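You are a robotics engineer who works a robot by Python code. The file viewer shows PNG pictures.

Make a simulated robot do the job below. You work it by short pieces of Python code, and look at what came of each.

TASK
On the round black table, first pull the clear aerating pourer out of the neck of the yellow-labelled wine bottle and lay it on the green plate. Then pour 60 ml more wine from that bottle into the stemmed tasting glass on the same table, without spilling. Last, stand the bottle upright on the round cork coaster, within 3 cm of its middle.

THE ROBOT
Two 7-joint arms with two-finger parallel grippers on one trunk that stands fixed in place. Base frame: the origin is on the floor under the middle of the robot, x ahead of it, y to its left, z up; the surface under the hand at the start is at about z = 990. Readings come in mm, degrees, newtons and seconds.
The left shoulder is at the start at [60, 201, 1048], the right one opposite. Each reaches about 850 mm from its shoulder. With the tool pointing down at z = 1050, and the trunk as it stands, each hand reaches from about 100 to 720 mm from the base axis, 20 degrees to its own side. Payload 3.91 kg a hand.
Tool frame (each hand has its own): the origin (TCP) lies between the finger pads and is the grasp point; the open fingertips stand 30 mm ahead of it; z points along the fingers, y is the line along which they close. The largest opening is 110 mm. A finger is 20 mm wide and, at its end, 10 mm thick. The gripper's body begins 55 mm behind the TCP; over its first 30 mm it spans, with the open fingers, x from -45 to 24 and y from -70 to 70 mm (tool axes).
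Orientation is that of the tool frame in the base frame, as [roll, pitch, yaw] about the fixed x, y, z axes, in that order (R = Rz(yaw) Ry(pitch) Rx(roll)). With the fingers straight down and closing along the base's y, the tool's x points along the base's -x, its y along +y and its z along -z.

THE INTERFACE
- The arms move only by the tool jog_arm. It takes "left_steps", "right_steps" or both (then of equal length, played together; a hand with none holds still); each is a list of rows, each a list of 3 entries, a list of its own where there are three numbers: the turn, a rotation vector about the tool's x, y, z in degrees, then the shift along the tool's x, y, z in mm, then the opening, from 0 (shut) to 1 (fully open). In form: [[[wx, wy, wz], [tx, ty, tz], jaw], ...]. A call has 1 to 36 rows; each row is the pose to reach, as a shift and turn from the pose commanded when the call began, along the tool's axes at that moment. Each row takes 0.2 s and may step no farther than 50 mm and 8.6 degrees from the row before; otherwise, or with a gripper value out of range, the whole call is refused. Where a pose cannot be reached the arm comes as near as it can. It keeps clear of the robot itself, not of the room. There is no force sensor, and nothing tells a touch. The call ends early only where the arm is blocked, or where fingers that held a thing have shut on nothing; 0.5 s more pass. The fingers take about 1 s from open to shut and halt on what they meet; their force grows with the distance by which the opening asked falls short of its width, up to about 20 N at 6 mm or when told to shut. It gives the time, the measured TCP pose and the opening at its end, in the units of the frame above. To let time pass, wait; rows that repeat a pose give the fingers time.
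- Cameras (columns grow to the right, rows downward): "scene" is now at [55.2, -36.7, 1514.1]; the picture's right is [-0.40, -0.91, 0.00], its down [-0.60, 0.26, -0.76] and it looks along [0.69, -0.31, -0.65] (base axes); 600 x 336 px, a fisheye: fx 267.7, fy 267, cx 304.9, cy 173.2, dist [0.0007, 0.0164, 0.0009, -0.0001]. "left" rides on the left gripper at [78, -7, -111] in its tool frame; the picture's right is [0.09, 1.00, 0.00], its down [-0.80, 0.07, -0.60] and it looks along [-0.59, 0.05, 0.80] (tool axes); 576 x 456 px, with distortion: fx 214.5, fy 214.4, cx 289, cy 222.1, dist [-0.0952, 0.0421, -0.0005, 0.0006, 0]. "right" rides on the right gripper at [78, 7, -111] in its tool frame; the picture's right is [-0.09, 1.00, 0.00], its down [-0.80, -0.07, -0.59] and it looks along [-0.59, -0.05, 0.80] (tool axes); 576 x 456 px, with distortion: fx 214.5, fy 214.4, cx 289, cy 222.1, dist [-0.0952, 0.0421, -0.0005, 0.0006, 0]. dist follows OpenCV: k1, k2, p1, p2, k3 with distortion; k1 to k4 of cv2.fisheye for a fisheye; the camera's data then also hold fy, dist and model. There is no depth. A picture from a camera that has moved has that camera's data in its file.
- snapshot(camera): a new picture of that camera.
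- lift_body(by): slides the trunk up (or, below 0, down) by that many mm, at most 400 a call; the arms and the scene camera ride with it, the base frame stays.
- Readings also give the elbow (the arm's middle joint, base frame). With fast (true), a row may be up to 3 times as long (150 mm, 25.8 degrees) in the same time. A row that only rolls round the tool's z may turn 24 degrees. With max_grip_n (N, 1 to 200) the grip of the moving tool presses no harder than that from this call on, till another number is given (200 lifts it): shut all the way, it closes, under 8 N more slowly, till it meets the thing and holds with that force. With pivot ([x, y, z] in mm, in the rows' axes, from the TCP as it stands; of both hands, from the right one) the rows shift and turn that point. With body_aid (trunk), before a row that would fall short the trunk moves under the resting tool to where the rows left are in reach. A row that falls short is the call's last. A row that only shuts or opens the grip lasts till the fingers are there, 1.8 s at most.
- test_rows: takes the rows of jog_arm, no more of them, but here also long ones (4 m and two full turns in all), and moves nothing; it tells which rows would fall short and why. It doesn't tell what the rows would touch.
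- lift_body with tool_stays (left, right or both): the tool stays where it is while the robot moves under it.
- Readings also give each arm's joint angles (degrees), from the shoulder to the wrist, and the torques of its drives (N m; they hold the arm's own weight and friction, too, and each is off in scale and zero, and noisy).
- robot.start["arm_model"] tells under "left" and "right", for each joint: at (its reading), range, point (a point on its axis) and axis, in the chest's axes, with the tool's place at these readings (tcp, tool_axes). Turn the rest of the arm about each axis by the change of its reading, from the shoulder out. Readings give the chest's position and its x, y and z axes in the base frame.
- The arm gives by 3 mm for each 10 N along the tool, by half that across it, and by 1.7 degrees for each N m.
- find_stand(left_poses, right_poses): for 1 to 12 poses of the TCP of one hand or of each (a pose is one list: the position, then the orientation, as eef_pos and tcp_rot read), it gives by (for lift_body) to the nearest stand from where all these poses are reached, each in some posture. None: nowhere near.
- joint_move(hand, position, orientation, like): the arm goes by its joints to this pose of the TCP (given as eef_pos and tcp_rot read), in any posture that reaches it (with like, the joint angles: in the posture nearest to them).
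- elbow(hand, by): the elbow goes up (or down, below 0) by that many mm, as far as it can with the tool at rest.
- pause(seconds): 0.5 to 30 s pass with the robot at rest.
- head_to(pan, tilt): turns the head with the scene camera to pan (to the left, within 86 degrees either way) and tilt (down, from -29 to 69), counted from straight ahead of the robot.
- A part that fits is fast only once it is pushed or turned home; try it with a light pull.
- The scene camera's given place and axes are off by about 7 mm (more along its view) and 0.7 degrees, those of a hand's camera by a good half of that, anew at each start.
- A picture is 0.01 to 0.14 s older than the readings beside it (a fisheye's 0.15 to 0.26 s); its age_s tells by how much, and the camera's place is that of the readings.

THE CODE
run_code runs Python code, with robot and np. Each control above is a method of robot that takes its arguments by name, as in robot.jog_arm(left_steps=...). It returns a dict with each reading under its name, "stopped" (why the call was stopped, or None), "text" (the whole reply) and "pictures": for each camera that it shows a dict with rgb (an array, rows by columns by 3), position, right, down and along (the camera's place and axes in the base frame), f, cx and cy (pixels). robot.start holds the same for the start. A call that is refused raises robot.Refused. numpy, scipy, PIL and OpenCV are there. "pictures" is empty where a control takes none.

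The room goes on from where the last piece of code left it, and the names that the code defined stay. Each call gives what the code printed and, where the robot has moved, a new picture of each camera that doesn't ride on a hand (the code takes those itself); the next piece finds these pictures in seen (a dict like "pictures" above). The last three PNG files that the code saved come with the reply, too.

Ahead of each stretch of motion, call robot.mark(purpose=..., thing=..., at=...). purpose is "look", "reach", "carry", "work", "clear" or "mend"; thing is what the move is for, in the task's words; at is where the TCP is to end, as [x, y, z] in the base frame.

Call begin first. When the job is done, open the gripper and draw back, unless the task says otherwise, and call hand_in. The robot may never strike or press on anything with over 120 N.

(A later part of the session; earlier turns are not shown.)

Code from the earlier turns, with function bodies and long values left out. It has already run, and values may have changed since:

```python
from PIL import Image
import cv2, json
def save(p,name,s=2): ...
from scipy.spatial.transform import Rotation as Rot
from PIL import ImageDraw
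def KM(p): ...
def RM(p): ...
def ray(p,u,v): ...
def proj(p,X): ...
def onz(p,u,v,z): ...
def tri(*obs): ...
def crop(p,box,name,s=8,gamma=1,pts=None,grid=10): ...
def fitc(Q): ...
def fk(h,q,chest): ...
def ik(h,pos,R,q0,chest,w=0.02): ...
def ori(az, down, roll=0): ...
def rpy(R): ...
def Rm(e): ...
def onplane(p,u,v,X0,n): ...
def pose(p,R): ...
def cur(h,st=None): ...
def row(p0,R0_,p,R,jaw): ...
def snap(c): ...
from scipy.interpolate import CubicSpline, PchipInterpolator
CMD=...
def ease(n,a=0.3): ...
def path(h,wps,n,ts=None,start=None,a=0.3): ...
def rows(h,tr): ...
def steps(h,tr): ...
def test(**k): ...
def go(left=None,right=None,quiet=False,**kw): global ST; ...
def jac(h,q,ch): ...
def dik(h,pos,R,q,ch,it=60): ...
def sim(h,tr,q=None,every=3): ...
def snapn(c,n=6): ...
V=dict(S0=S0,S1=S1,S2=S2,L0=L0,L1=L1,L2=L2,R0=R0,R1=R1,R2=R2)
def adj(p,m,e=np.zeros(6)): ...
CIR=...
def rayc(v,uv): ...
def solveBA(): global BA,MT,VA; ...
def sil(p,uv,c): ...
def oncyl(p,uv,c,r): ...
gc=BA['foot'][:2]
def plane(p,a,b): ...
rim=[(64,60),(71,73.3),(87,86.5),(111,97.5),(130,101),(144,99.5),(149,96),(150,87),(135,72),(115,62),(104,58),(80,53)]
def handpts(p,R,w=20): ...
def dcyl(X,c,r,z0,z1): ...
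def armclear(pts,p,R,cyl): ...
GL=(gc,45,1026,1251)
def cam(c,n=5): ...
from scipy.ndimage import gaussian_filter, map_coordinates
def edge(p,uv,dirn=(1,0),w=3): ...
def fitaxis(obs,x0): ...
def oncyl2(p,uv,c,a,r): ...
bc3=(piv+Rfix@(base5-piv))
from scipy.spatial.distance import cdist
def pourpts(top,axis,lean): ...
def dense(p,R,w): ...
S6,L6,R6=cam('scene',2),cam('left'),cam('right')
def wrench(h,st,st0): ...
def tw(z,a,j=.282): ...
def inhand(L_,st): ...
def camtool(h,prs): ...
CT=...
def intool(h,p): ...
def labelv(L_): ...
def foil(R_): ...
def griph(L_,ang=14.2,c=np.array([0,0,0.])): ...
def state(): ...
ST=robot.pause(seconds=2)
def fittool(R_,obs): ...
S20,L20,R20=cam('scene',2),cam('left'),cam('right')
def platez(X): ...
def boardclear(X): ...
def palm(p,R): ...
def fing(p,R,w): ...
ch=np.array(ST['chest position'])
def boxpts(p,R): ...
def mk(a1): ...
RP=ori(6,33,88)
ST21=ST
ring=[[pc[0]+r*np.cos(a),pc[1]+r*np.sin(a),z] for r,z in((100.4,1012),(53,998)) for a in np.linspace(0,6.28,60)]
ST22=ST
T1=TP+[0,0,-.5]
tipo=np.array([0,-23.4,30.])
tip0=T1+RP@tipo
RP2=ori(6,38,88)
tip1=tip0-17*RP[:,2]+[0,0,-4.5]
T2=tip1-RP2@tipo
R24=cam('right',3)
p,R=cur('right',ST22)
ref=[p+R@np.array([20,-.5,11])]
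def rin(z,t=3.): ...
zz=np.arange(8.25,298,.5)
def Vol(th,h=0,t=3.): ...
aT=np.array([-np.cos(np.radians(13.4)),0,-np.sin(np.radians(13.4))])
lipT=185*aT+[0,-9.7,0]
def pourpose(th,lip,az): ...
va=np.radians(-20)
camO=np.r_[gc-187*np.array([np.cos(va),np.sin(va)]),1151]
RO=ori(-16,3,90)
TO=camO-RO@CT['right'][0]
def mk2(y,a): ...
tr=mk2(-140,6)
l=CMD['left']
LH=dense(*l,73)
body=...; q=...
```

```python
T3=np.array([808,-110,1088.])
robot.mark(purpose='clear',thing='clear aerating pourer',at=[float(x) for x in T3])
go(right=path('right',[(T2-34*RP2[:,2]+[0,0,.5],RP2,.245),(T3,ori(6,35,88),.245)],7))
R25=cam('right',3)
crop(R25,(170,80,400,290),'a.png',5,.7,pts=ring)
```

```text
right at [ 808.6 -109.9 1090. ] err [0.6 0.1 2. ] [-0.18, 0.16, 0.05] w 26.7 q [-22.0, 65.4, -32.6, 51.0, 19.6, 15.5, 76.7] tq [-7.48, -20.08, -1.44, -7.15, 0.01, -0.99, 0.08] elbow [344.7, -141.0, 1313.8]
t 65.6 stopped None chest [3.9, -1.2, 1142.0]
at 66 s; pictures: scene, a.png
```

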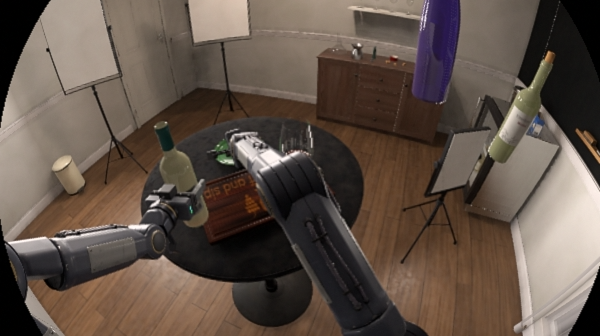

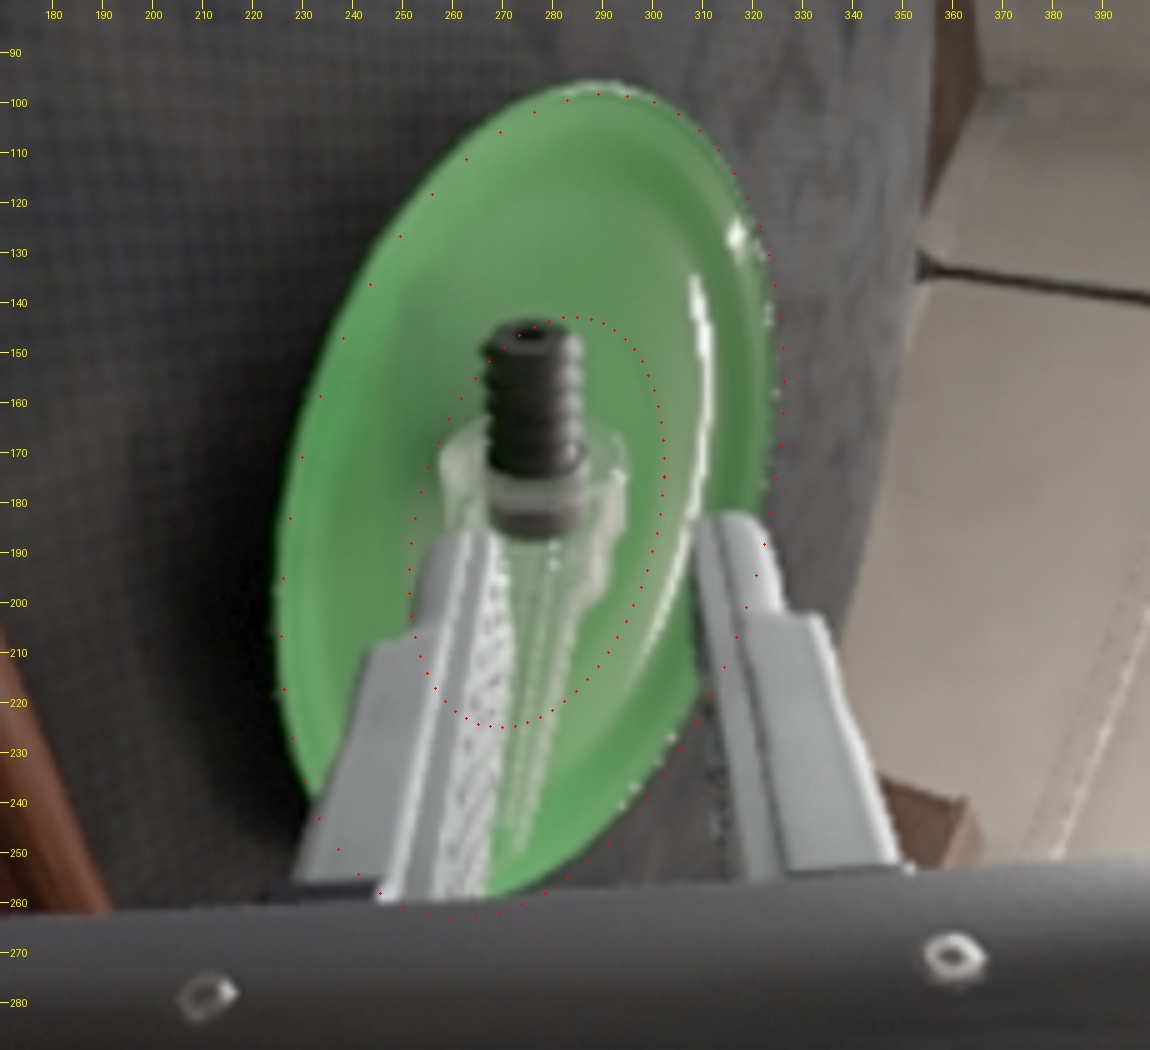

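```python
tr=path('right',[([760,-121,1135],ori(6,30,88),.245),([610,-140,1175],ori(6,16,89),.245),([508,-200,1165],ori(-3,7,90),.245),(TO+[-22,38,2],ori(-12,4,90),.245),(TO,RO,.245)],22,ts=[0,.15,.45,.72,.9,1],a=.22)
test(right=tr)
q=np.array(ST['right_joint angles']);m=[]
for i,w in enumerate(tr):
    q,e,eo,pts=dik('right',w[0],w[1],q,ch)
    m.append([*armclear(pts,w[0],w[1],GL),*armclear(pts,w[0],w[1],body),cdist(LH,dense(w[0],w[1],27)).min()])
print(np.min(m,0),q);assert np.min(m)>22 and abs(q[4])<60
robot.mark(purpose='look',thing='stemmed tasting glass',at=[float(x) for x in TO])
go(right=tr)
S26,L26,R26=cam('scene',3),cam('left'),cam('right',12);ST26=ST
save(R26,'a.png',2);crop(S26,(150,80,350,250),'b.png',6,.7)
print('grip h',griph(L26,13.4)+48.6)
```

```text
{'right': (np.float64(30.7), np.float64(3.0))}
every row is in reach
[31.  28.  98.  47.  28.5] [-15.8  28.1 -29.6 130.1   6.3 -66.4  81.5]
right at [ 528.3 -311.1 1138.2] err [-0.1 -1.4 -0.9] [-0.03, -0.1, 0.2] w 26.7 q [-14.4, 27.2, -28.3, 130.5, 5.6, -66.6, 80.8] tq [-4.62, -9.62, 0.34, -4.05, -0.09, -1.31, 0.15] elbow [204.7, -266.6, 1439.4]
t 71.0 stopped None chest [2.2, -0.2, 1143.1]
grip h 113.56596346372012
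at 71 s; pictures: scene, a.png, b.png
```

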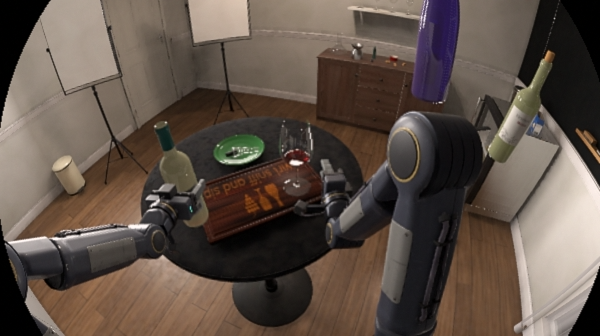

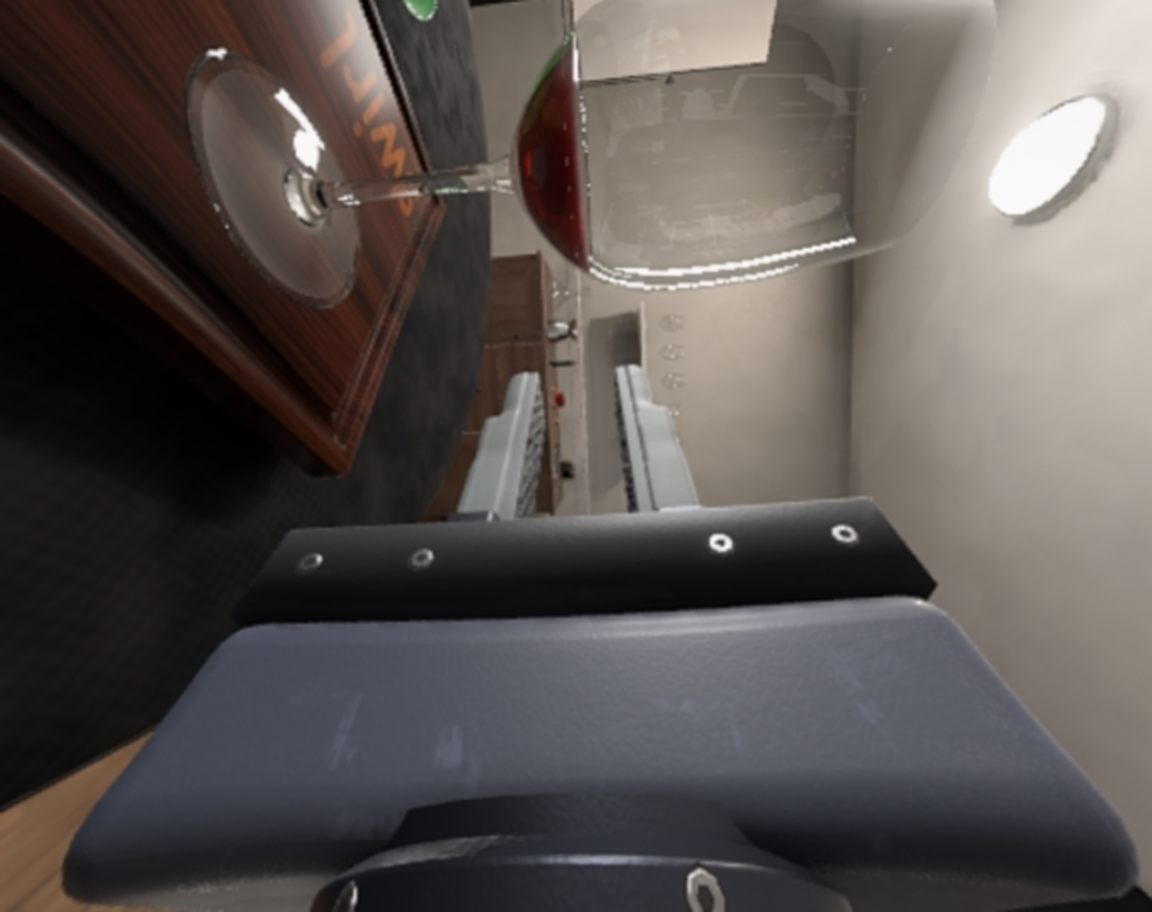

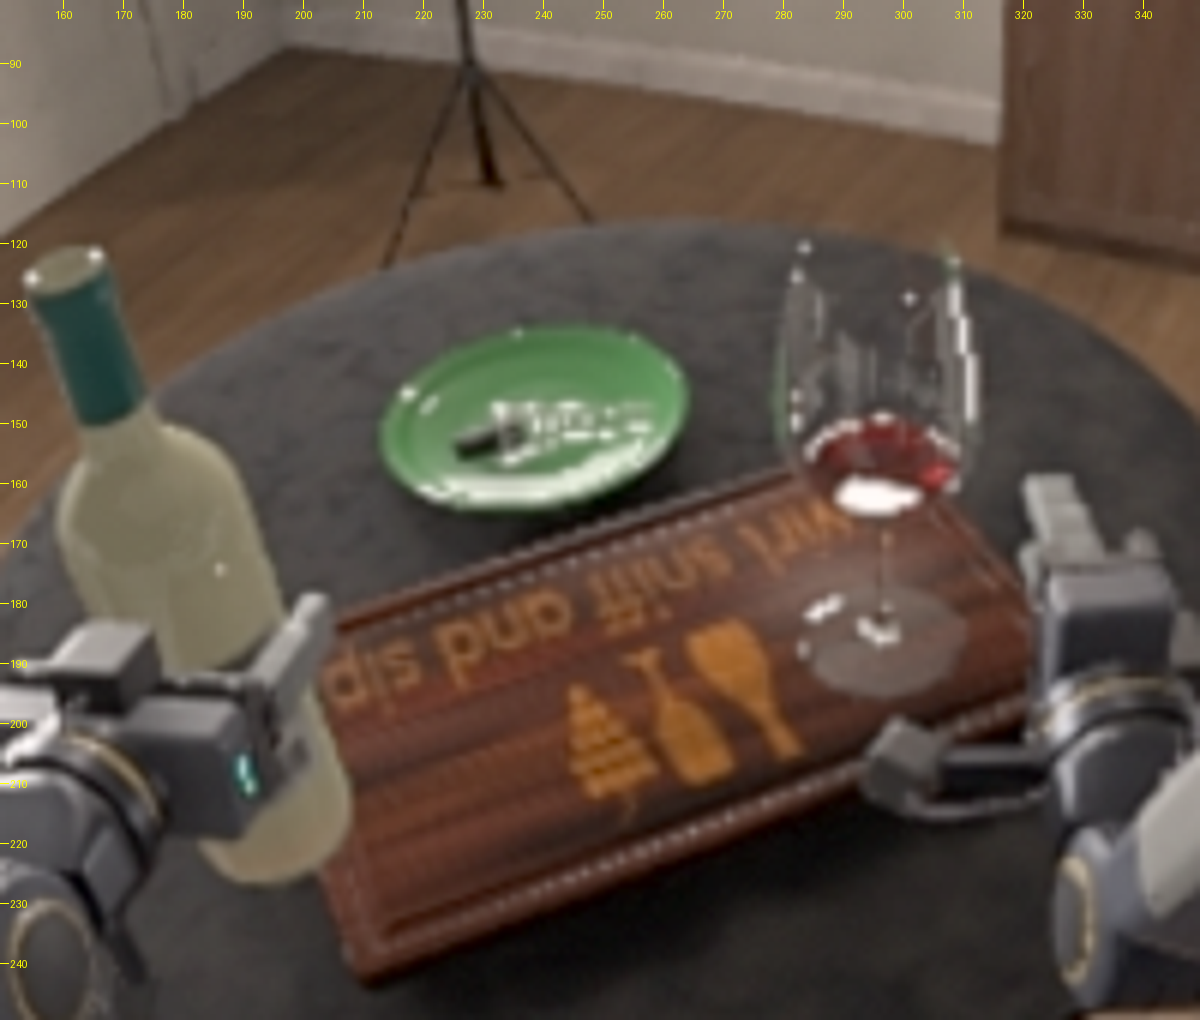

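```python
def mkrect(p,c,xr,zr,s):
    v=np.r_[np.array(c[:2])-p['position'][:2],0];D=np.linalg.norm(v);v/=D;rt=np.array([v[1],-v[0],0])
    xs=np.arange(xr[0],xr[1],1/s);zs=np.arange(zr[1],zr[0],-1/s);XX,ZZ=np.meshgrid(xs,zs)
    X=np.r_[c[:2],0]+XX.reshape(-1,1)*rt+ZZ.reshape(-1,1)*np.array([0,0,1.])
    Xc=(X-p['position'])@RM(p).T
    if p['model']=='fisheye': uv=proj(p,X)
    else:
        x,y=Xc[:,0]/Xc[:,2],Xc[:,1]/Xc[:,2];k=p['dist'];r2=x*x+y*y;f=1+k[0]*r2+k[1]*r2*r2
        uv=np.c_[p['cx']+p['f']*(x*f+2*k[2]*x*y+k[3]*(r2+2*x*x)),p['cy']+p['fy']*(y*f+k[2]*(r2+2*y*y)+2*k[3]*x*y)]
    return dict(mx=uv[:,0].reshape(XX.shape).astype(np.float32),my=uv[:,1].reshape(XX.shape).astype(np.float32),xs=xs,zs=zs,s=s,D=D,rt=rt,v=v,zc=p['position'][2])
def rect(rgb,M): return cv2.remap(rgb,M['mx'],M['my'],cv2.INTER_CUBIC)
def show(a,M,name,gamma=.8,grid=10):
    im=Image.fromarray((255*(np.clip(a,0,255)/255.)**gamma).astype(np.uint8));d=ImageDraw.Draw(im);s=M['s']
    for x in range(int(np.ceil(M['xs'][0]/grid))*grid,int(M['xs'][-1])+1,grid):
        X=(x-M['xs'][0])*s;d.line([(X,0),(X,8)],fill='yellow');d.text((X-8,9),str(x),fill='yellow')
    for z in range(int(np.ceil(M['zs'][-1]/grid))*grid,int(M['zs'][0])+1,grid):
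        Y=(M['zs'][0]-z)*s;d.line([(0,Y),(8,Y)],fill='yellow');d.text((10,Y-5),str(z),fill='yellow')
    if name: im.save(name)
    return im
R26=cam('right',24)
M1=mkrect(R26,gc,(-60,60),(1000,1300),4);show(rect(R26['rgb'],M1),M1,'a.png')
M2=mkrect(R26,gc,(-55,55),(1110,1185),14);show(rect(R26['rgb'],M2),M2,'b.png',grid=5)
print(M1['D'],R26['position'])
crop(R26,(85,15,190,165),'c.png',7,.6)
```

```text
187.9380321777804 [ 441.9 -202.  1149.3]
at 71 s; pictures: a.png, b.png, c.png
```

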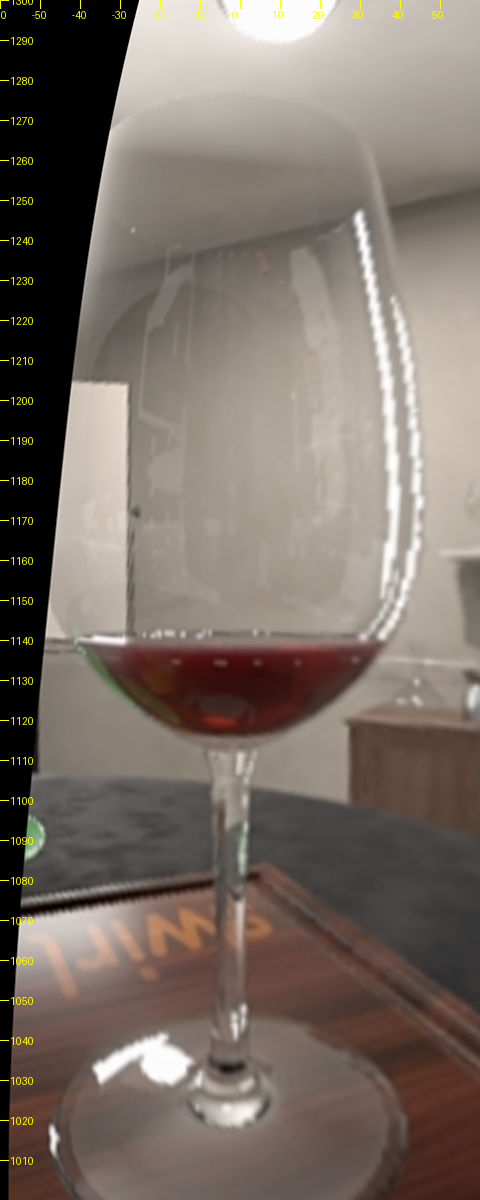

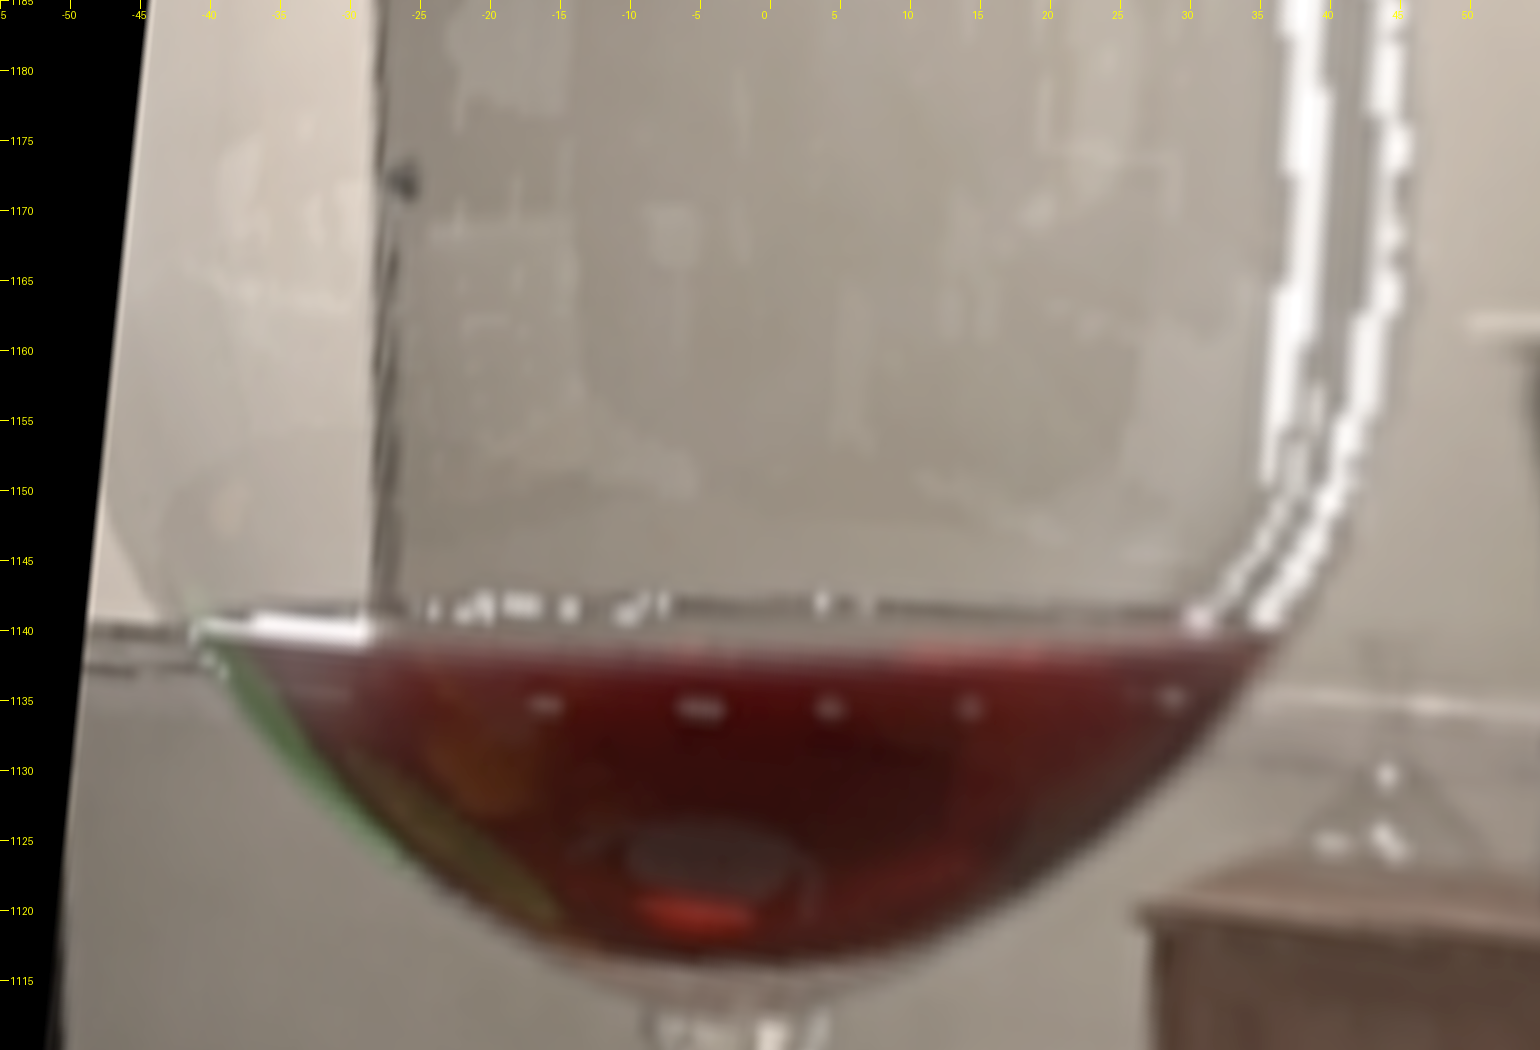

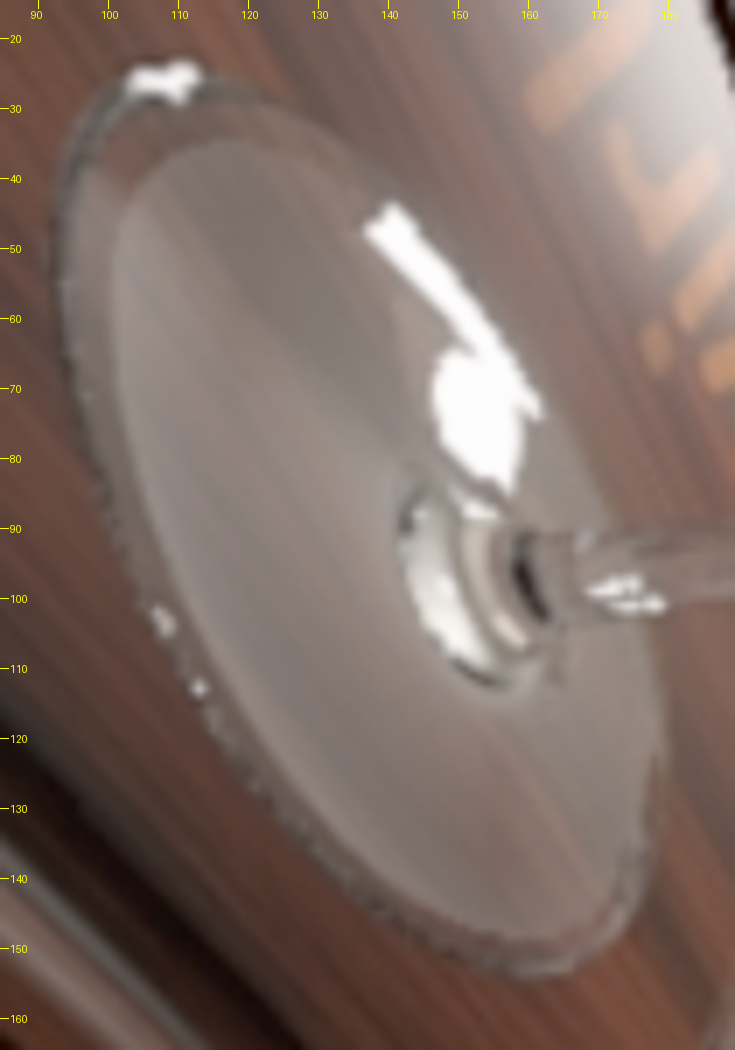

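```python
def unrect(M,x,z):
    i=(M['zs'][0]-z)*M['s'];j=(x-M['xs'][0])*M['s'];return (float(M['mx'][int(round(i)),int(round(j))]),float(M['my'][int(round(i)),int(round(j))]))
raw26=snap('right');V['R26']=raw26
ft=[(91.5,50),(93.5,70),(100,90),(110,113),(122,131),(140,147.5),(160,154.7),(173,149),(179,135),(179,117),(171.5,88),(160,68),(146,48),(130,33),(115,25.5),(97,31)]
CIR['foot'][1]['R26']=ft
CIR['rim']=([619,-264,1250,34.5],dict(R2=rim,R26=[unrect(M1,*a) for a in [(-2.5,1276.5),(-20,1273),(20,1271),(30,1264),(-27,1242.5),(25,1243)]]))
MT0=dict(MT);VA0=dict(VA);solveBA();MT1=dict(MT);MT=MT0
print(VA['R26']['position'],np.linalg.norm(VA['R26']['position'][:2]-BA['foot'][:2]),np.linalg.norm(VA['R26']['position'][:2]-BA['rim'][:2]))
for z in (1025,1026.5,1028): c,r,e=fitc([onz(R26,*uv,z) for uv in ft]);print(z,c,r,e,np.linalg.norm(c-R26['position'][:2]))
a=rect(R26['rgb'],M2).astype(float);show((a-110)*3,M2,'a.png',1,5)
M3=mkrect(R26,gc,(-45,45),(1220,1290),10);a=rect(R26['rgb'],M3).astype(float);show(128+(a-gaussian_filter(a,(25,25,0)))*8,M3,'b.png',1,5)
M4=mkrect(L20,gc,(-60,60),(1100,1190),10);show(rect(L20['rgb'],M4),M4,'c.png',.7,5);print(M4['D'],M4['zc'])
```

```text
{'mS': 1.0, 'mL': 1.2, 'mR': 0.4, 'eS0': 0.4, 'eS1': 0.3, 'eS2': 0.2, 'eL0': 0.3, 'eL1': 0.4, 'eL2': 0.4, 'eR0': 0.2, 'eR1': 0.1, 'eR2': 0.4, 'eR26': 0.2, 'stem': 0.9, 'c1': 1.3, 'c2': 0.5, 'ca': 0.6, 'cb': 0.5, 'gt': 0.4, 'f2': 0.5, 'f1': 0.8, 'n2': 0.2, 'n1': 0.4, 'plateR2': 0.6, 'plateS1': 0.8, 'plateS0': 1.0, 'plateL2': 0.8, 'coasterL2': 11.9, 'coasterR2': 1.1, 'coasterS1': 0.7, 'coasterS0': 1.3, 'footR1': 0.6, 'footR0': 0.5, 'footL1': 0.6, 'footL2': 0.9, 'footS2': 0.6, 'footR26': 0.8, 'rimR2': 0.3, 'rimR26': 0.7, 'bodyL2': 0.5, 'bodyR2': 0.5, 'bodyR1': 0.3, 'bodyL0': 0.6, 'bodyL1': 1.4, 'bodyS1':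 0.8, 'neckR2': 0.3, 'neckL2': 0.3, 'neckL1': 0.2, 'neckS1': 0.4, 'neckS0': 0.8}
mS [6.8, -4.57, 1.31, 0.57, 0.06, 0.78] [2.8 3.4 4.2 0.2 0.2 0.2]
mL [3.37, 3.42, -0.97, 0.54, -0.44, -0.32] [1.9 1.9 1.5 0.2 0.2 0.1]
mR [-0.39, -2.01, -0.3, 0.01, -0.16, 0.14] [1.4 1.2 1.2 0.2 0.2 0.1]
zb [1024.9] [1.5]
bot [591.89, -52.01, 38.23, 14.21] [1.7 1.1 0.3 0.3]
plate [915.25, -141.33, 1009.73, 100.33] [4.8 1.6 2.9 1. ]
coaster [835.34, 123.64, 967.07, 56.61] [5.7 2.7 4.2 1. ]
foot [618.94, -262.66, 1025.4, 42.89] [1.6 1.1 1.6 0.4]
rim [617.03, -261.12, 1250.94, 34.09] [1.5 1.2 1.  0.3]
[ 443.5 -203.3 1150.6] 185.18308473123244 182.8863297646761
1025 [ 615.7 -261.1] 42.5 0.61 183.58341000804603
1026.5 [ 613.6 -260.3] 42.0 0.6 181.36842033748945
1028 [ 611.5 -259.6] 41.5 0.6 179.15343066693146
304.88477559410836 1089.7755014401152
at 71 s; pictures: a.png, b.png, c.png
```

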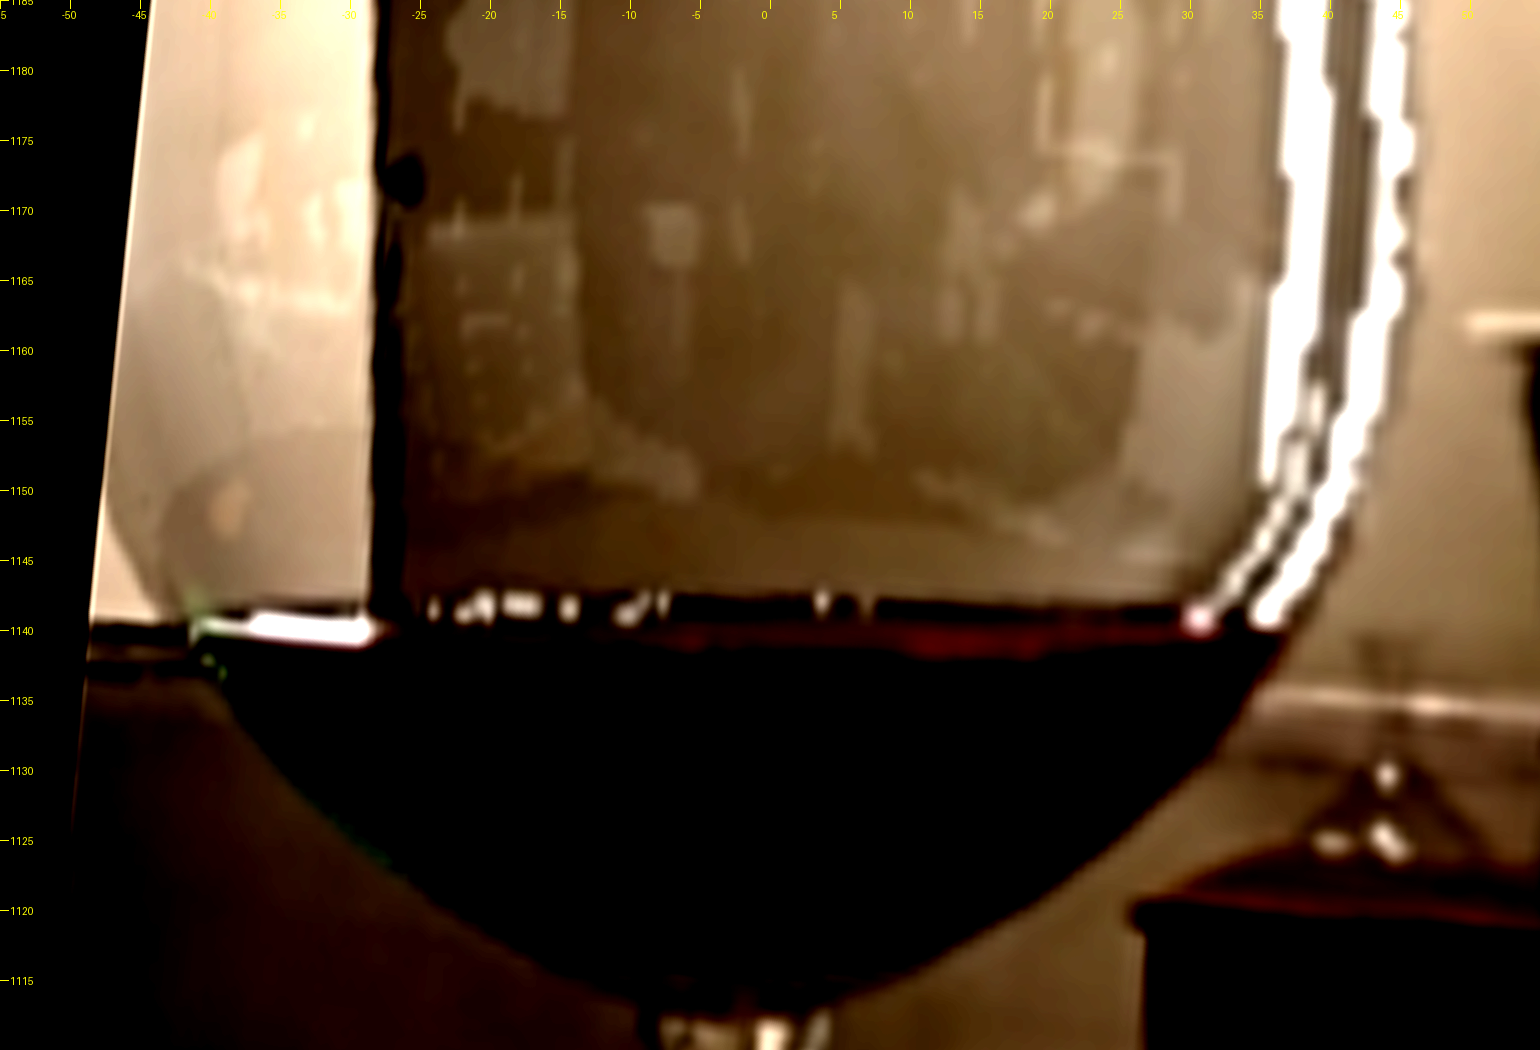

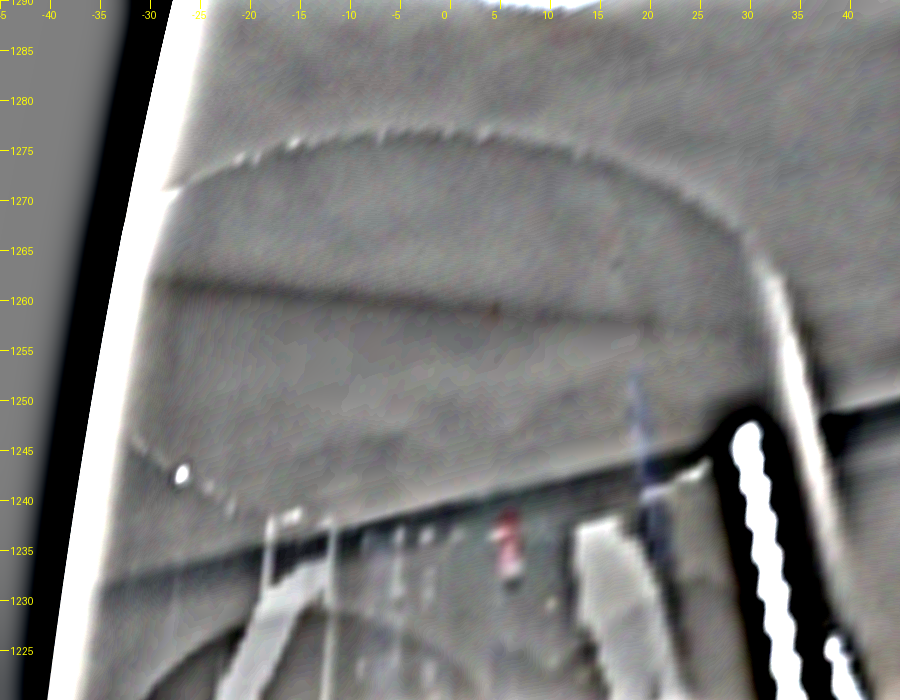

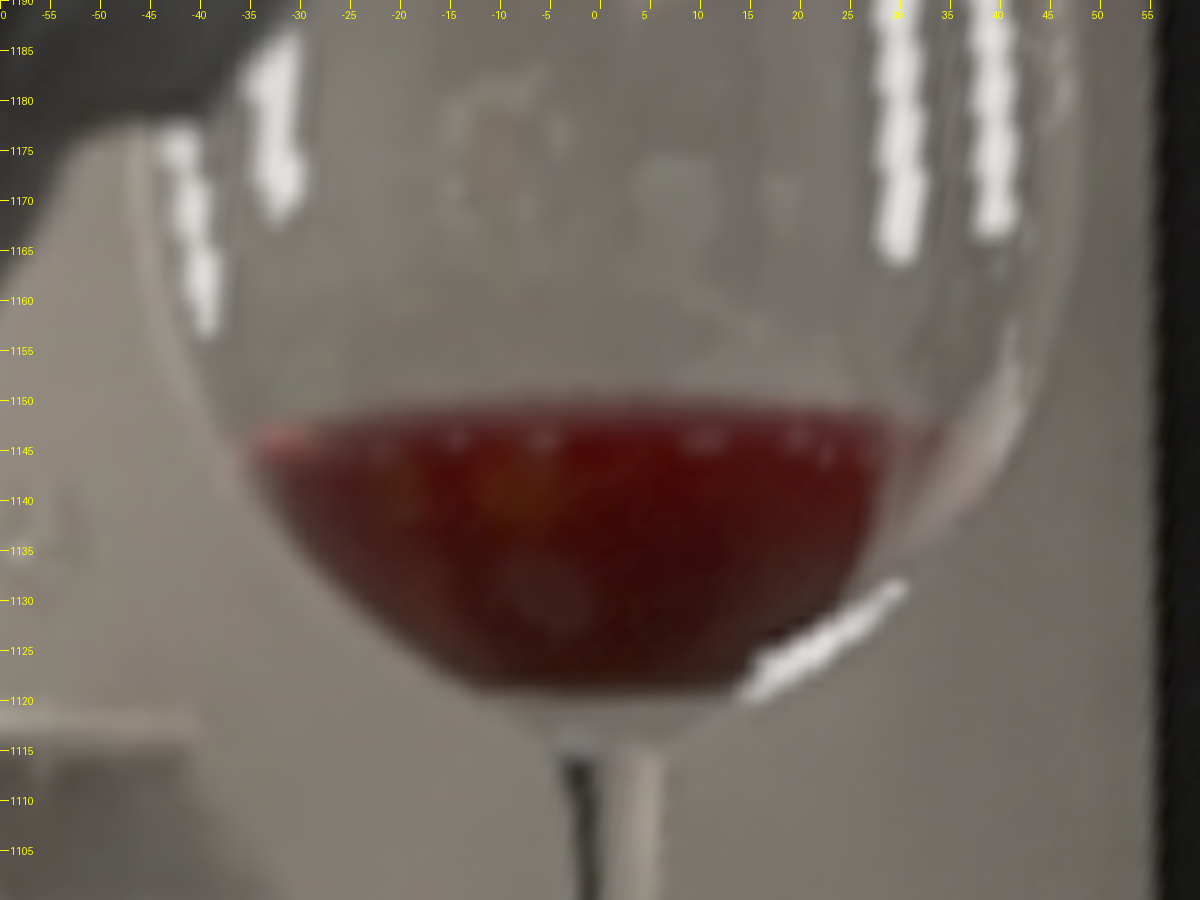

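```python
CIR['coaster']=([808.6,112.5,994.7,52.3],CIR['coaster'][1]);CIR['plate']=([915,-143,1012,100],CIR['plate'][1]);CIR['foot']=([619,-264,1026.5,43],CIR['foot'][1])
CIR['rim'][1]['R26']=[unrect(M3,*a) for a in [(-2.5,1277),(-20,1274.3),(15,1274.5),(28,1268),(-27,1242.7),(-31.5,1246),(-16,1238.3),(-3,1236.3),(24,1242.6)]]
solveBA();MT1=dict(MT);MT=MT0
print(VA['R26']['position'],np.linalg.norm(VA['R26']['position'][:2]-BA['foot'][:2]),np.linalg.norm(VA['R26']['position'][:2]-BA['rim'][:2]))
ML=mkrect(R26,gc,(-22,22),(1128,1172),4)
def nearedge(rgb):
    a=cv2.remap(rgb,ML['mx'][:,::4],ML['my'][:,::4],cv2.INTER_LINEAR).astype(float)
    g=a[...,1];n=len(g);lo=np.median(g[int((1172-1136.5)*4):int((1172-1130)*4)],0);hi=np.median(g[:24],0)
    out=[]
    for j in range(g.shape[1]):
        thr=lo[j]+.42*(hi[j]-lo[j]);k=np.nonzero(g[:,j]<thr)[0]
        if len(k)==0 or k[0]==0:continue
        k=k[0];out.append(ML['zs'][k]+.25*(thr-g[k,j])/(g[k-1,j]-g[k,j]))
    return np.array(out)
print(nearedge(R26['rgb']),[np.median(nearedge(snap('right')['rgb'])).round(2) for _ in range(4)])
```

```text
{'mS': 0.6, 'mL': 1.4, 'mR': 0.5, 'eS0': 0.1, 'eS1': 0.2, 'eS2': 0.1, 'eL0': 0.3, 'eL1': 0.3, 'eL2': 0.3, 'eR0': 0.1, 'eR1': 0.1, 'eR2': 0.3, 'eR26': 0.2, 'stem': 0.8, 'c1': 1.4, 'c2': 0.5, 'ca': 0.7, 'cb': 0.5, 'gt': 0.3, 'f2': 0.4, 'f1': 0.7, 'n2': 0.2, 'n1': 0.4, 'plateR2': 0.5, 'plateS1': 0.8, 'plateS0': 0.9, 'plateL2': 0.2, 'coasterL2': 0.5, 'coasterR2': 0.4, 'coasterS1': 0.7, 'coasterS0': 0.7, 'footR1': 0.6, 'footR0': 0.5, 'footL1': 0.6, 'footL2': 0.9, 'footS2': 0.4, 'footR26': 0.7, 'rimR2': 0.3, 'rimR26': 0.3, 'bodyL2': 0.6, 'bodyR2': 0.8, 'bodyR1': 0.3, 'bodyL0': 0.6, 'bodyL1': 1.2, 'bodyS1': 0.8, 'neckR2': 0.4, 'neckL2': 0.3, 'neckL1': 0.2, 'neckS1': 0.4, 'neckS0': 0.9}
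mS [3.38, -1.63, 5.72, 0.43, -0.07, 0.21] [2.4 3.1 3.9 0.2 0.2 0.2]
mL [2.56, 0.34, -0.07, 0.82, -0.47, -0.2] [1.9 1.6 1.4 0.2 0.2 0.1]
mR [-0.16, -2.33, -1.54, 0.09, -0.24, 0.05] [1.3 1.2 1.1 0.2 0.2 0.1]
zb [1025.69] [1.5]
bot [590.34, -51.93, 37.76, 14.13] [1.6 1.1 0.3 0.3]
plate [913.8, -140.93, 1011.39, 100.26] [4.5 1.6 2.7 0.9]
coaster [806.83, 114.18, 994.37, 52.2] [4.  2.1 2.3 0.7]
foot [618.3, -261.57, 1026.25, 42.83] [1.6 1.1 1.5 0.4]
rim [615.44, -260.49, 1251.72, 34.16] [1.5 1.2 1.  0.3]
[ 443.1 -202.1 1150.8] 185.00274460225154 181.9473687872972
[1138.6 1138.5 1138.5 1138.5 1138.5 1138.5 1138.4 1138.4 1138.2 1138.1 1138.1 1138.1 1138.2 1138.1 1138.2 1138.1 1138.1 1138.1 1138.1 1137.9 1138.1
 1138.  1138.  1138.  1138.  1138.  1138.1 1138.1 1138.  1138.1 1138.1 1138.1 1138.1 1138.1 1138.1 1138.2 1138.3 1138.3 1138.3 1138.4 1138.4 1138.5
 1138.6 1138.6] [np.float64(1138.14), np.float64(1138.17), np.float64(1138.15), np.float64(1138.15)]
at 71 s; pictures: none, as the robot has not moved
```

```python
G=np.array([617.,-261.]);SC=184.5/187.94
zr=np.arange(1130,1175,.05);wr=PchipInterpolator([1130,1135,1140,1145,1150,1155,1160,1165,1175],[33,37,40.4,43.4,45.4,46.9,47.9,48.6,48.9])(zr)
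rr=wr/np.sqrt(1+(wr/187.94)**2)-1.15;Vc=np.cumsum(np.pi*rr**2*.05)*SC**3/1000
ze=ML['zc']+(zr-ML['zc'])*187.94/(187.94-np.sqrt(rr**2-11**2))
E0=np.median(nearedge(R26['rgb']))
def ml(e): return float(np.interp(e,ze,Vc)-np.interp(E0,ze,Vc))
print(E0,[(e,round(ml(e),1)) for e in range(1140,1157,2)])
AZ=-30;ld=np.array([np.sin(np.radians(AZ)),-np.cos(np.radians(AZ)),0]);LIP=np.r_[G,1275]-12*ld
bz=np.arange(0,299,6.);br=np.interp(bz,[0,185,204,213,221,228,280,298],[37.8,37.8,32,25.4,17,14.3,14.3,15.3])
def botpts(p,R):
    e2=np.cross(aT,[0,1,0]);return p+np.array([(z-113)*aT+r*(np.cos(a)*np.array([0,1,0])+np.sin(a)*e2) for z,r in zip(bz,br) for a in np.linspace(0,2*np.pi,16,endpoint=False)])@R.T
def gclear(X): return min(dcyl(X,G,35,1026,1252).min(),dcyl(X,G,47.5,1026,1225).min())
tl=path('left',[pourpose(66,LIP-12*ld+[0,0,26],AZ)],26,a=.35)
test(left=tl);RH=dense(*CMD['right'],27)
cl=[(gclear(botpts(*w[:2])),botpts(*w[:2])[:,2].min()-1026,cdist(RH,dense(*w[:2],73)).min()) for w in tl];print(np.min(cl,0));sim('left',tl,every=6)
assert np.min(cl)>15
robot.mark(purpose='carry',thing='yellow-labelled wine bottle to the stemmed tasting glass',at=[float(x) for x in tl[-1][0]])
go(left=tl)
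S27,L27,R27=cam('scene',2),cam('left',4),cam('right',4);ST27=ST
p,R=cur('left');ax=[p+R@(aT*t) for t in range(-113,186,10)]+[p+R@(aT*185)]
crop(S27,(170,80,350,230),'a.png',7,.7,pts=ax);crop(L27,(130,0,450,300),'b.png',3,.7)
M5=mkrect(R26,G,(-60,60),(1110,1340),4);show(rect(R27['rgb'],M5),M5,'c.png')
print('grip h',griph(L27,13.4)+48.6,ml(np.median(nearedge(R27['rgb']))))
```

```text
1138.1461111111112 [(1140, 7.0), (1142, 14.7), (1144, 22.7), (1146, 30.8), (1148, 39.2), (1150, 47.6), (1152, 56.2), (1154, 64.9), (1156, 73.8)]
{'left': (np.float64(10.5), np.float64(3.4))}
every row is in reach
[ 35.7  29.1 148.5]
5 [ 608.4   33.7 1177.8] q [-22.3  32.7  -7.6 107.7  -7.9 -30.2 -19.6] e 0.0 0.0 elb [ 229.   233.7 1434.7] wr [ 426.2  115.8 1223.6]
11 [ 646.3  -10.2 1197.9] q [-36.2  40.4 -19.6  96.8   1.6 -27.4 -37.8] e 0.0 0.0 elb [ 237.   167.9 1429.9] wr [ 458.5   62.2 1237.2]
17 [ 685.   -55.2 1218.5] q [-46.2  50.6 -31.8  83.8   7.6 -23.2 -51.6] e 0.0 0.0 elb [ 241.1   97.5 1409.8] wr [ 492.9   10.1 1247.5]
23 [ 713.3  -87.9 1233.4] q [-50.4  59.2 -40.4  72.9  10.4 -19.  -59.2] e 0.0 0.0 elb [ 245.4   50.5 1383. ] wr [ 519.   -25.6 1253.5]
25 [ 715.5  -90.4 1234.6] q [-50.6  59.9 -41.1  72.   10.6 -18.6 -59.7] e 0.0 0.0 elb [ 245.9   47.1 1380.4] wr [ 521.1  -28.3 1254. ]
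left at [ 714.6  -93.  1234.3] err [-0.9 -2.6 -0.3] [0.13, 0.45, 0.38] w 72.3 q [-51.8, 59.8, -42.4, 72.4, 11.2, -17.8, -59.2] tq [-7.88, -22.93, -3.01, -12.23, 0.02, -3.39, -0.08] elbow [240.5, 43.8, 1379.7]
t 77.1 stopped None chest [4.2, -1.1, 1143.0]
grip h 113.63185767486067 0.6033703937991461
at 77 s; pictures: scene, a.png, b.png, c.png
```

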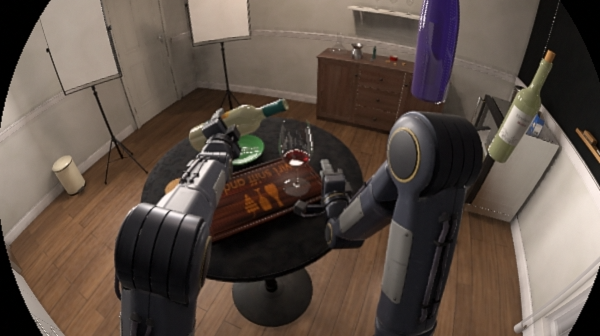

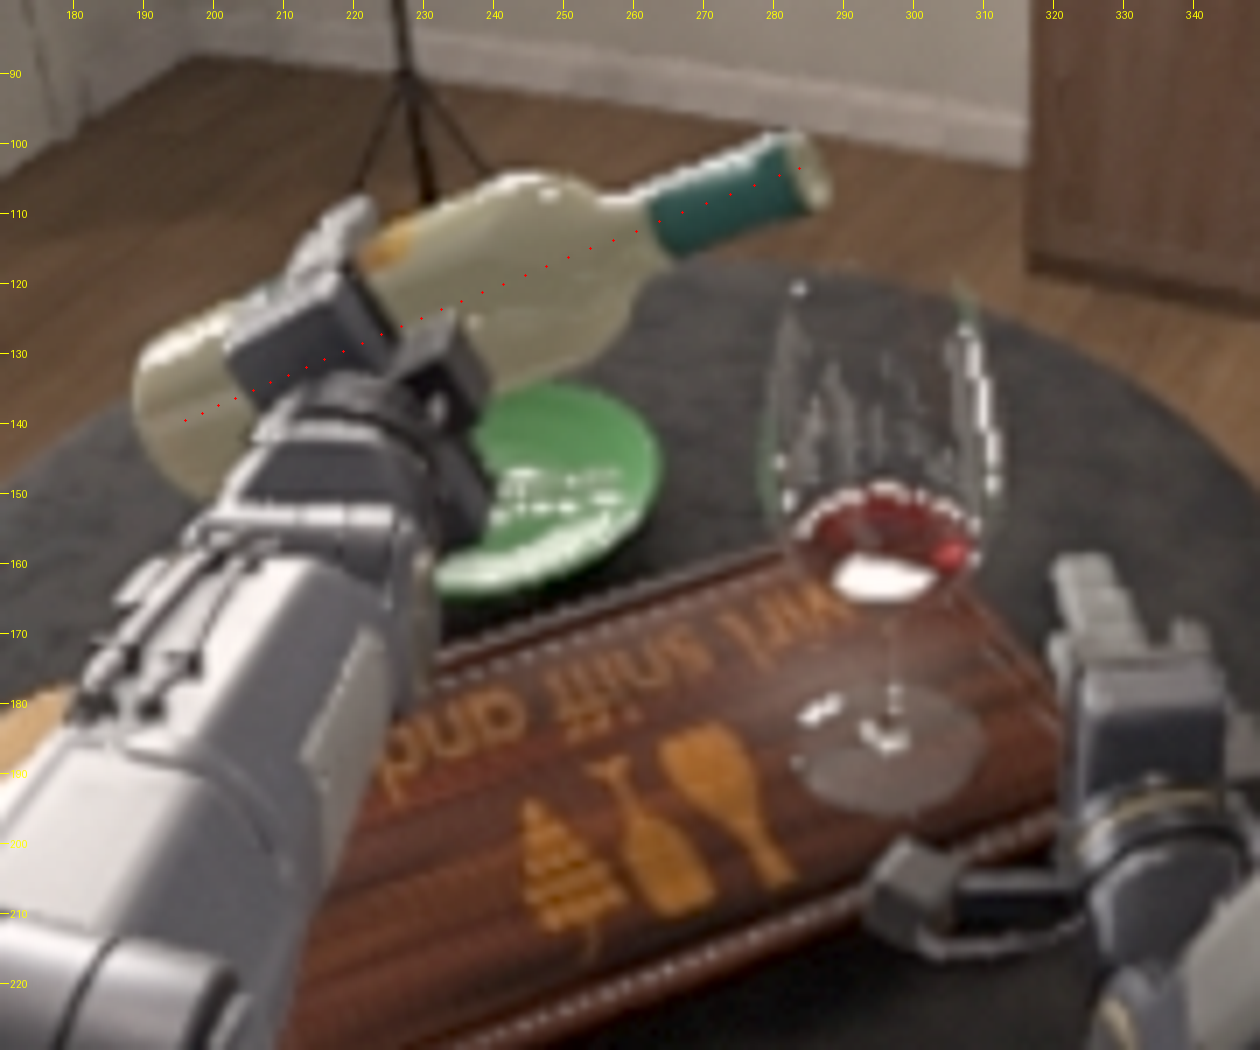

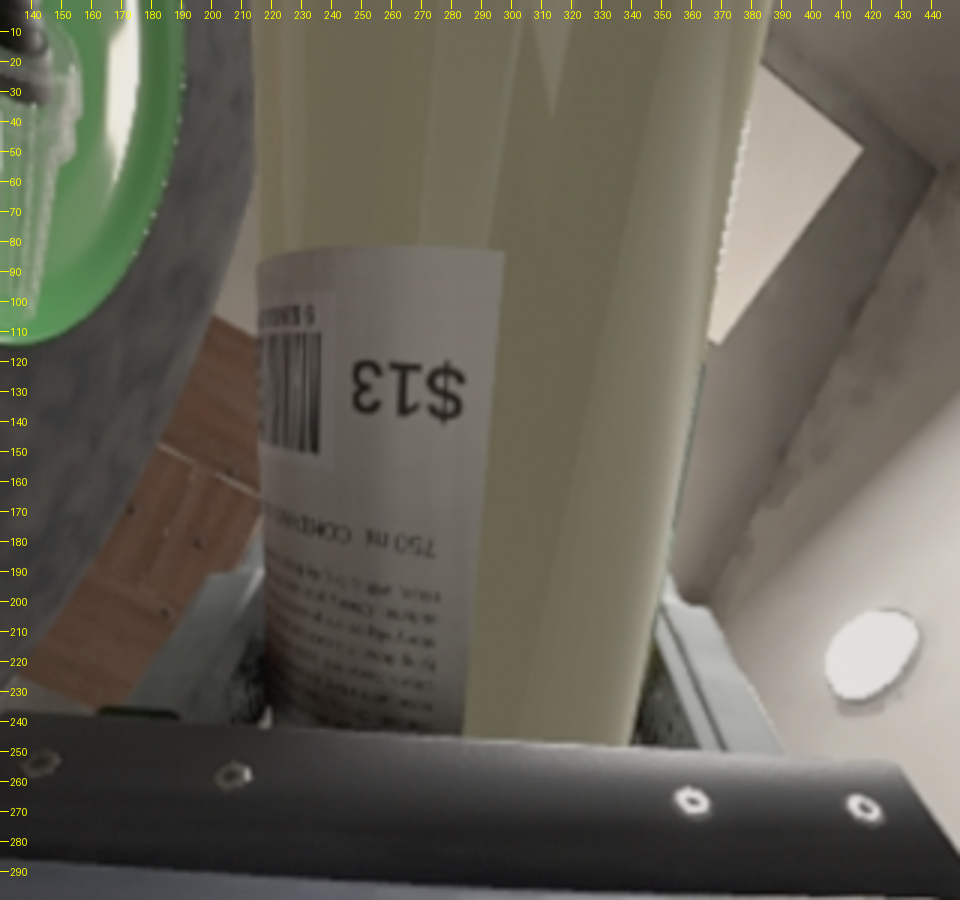

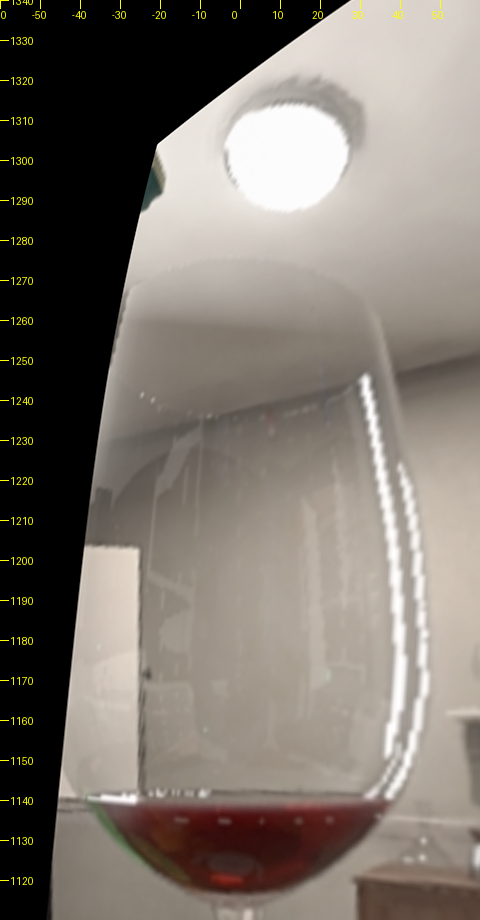

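```python
LIP=np.r_[G,1275.5]-10*ld
robot.mark(purpose='work',thing='wine from the bottle into the stemmed tasting glass',at=[float(x) for x in pourpose(83,LIP,AZ)[0]])
tl=[pourpose(66+12*s,(np.r_[G,1301]-24*ld)*(1-s)+LIP*s,AZ) for s in ease(10,.4)]
print([round(gclear(botpts(*w[:2]))) for w in tl])
go(left=tl)
S28,R28=cam('scene',2),cam('right',4);ST28=ST
p,R=cur('left');ax=[p+R@(aT*t) for t in range(-113,186,10)]+[p+R@(aT*185)]
print('lip',p+R@lipT,'tilt',np.degrees(np.arccos((R@aT)[2])))
crop(S28,(170,80,350,230),'a.png',7,.7,pts=ax+[[G[0]+34*np.cos(a),G[1]+34*np.sin(a),1251.5] for a in np.linspace(0,6.28,30)])
show(rect(R28['rgb'],M5),M5,'c.png')
print(ml(np.median(nearedge(R28['rgb']))))
```

```text
[35, 33, 31, 28, 24, 21, 18, 16, 14, 13]
left at [ 712.1  -94.  1245.2] err [-1.4 -0.1 -1.3] [0.03, 0.58, 0.39] w 72.3 q [-55.5, 62.2, -49.2, 72.7, 10.6, -19.4, -64.2] tq [-7.85, -22.69, -4.33, -11.86, 0.18, -3.14, -0.09] elbow [229.7, 25.1, 1374.8]
t 79.3 stopped None chest [4.2, -1.2, 1143.0]
lip [ 622.  -253.1 1275. ] tilt 77.73799023479512
0.5621882212075064
at 79 s; pictures: scene, a.png, c.png
```

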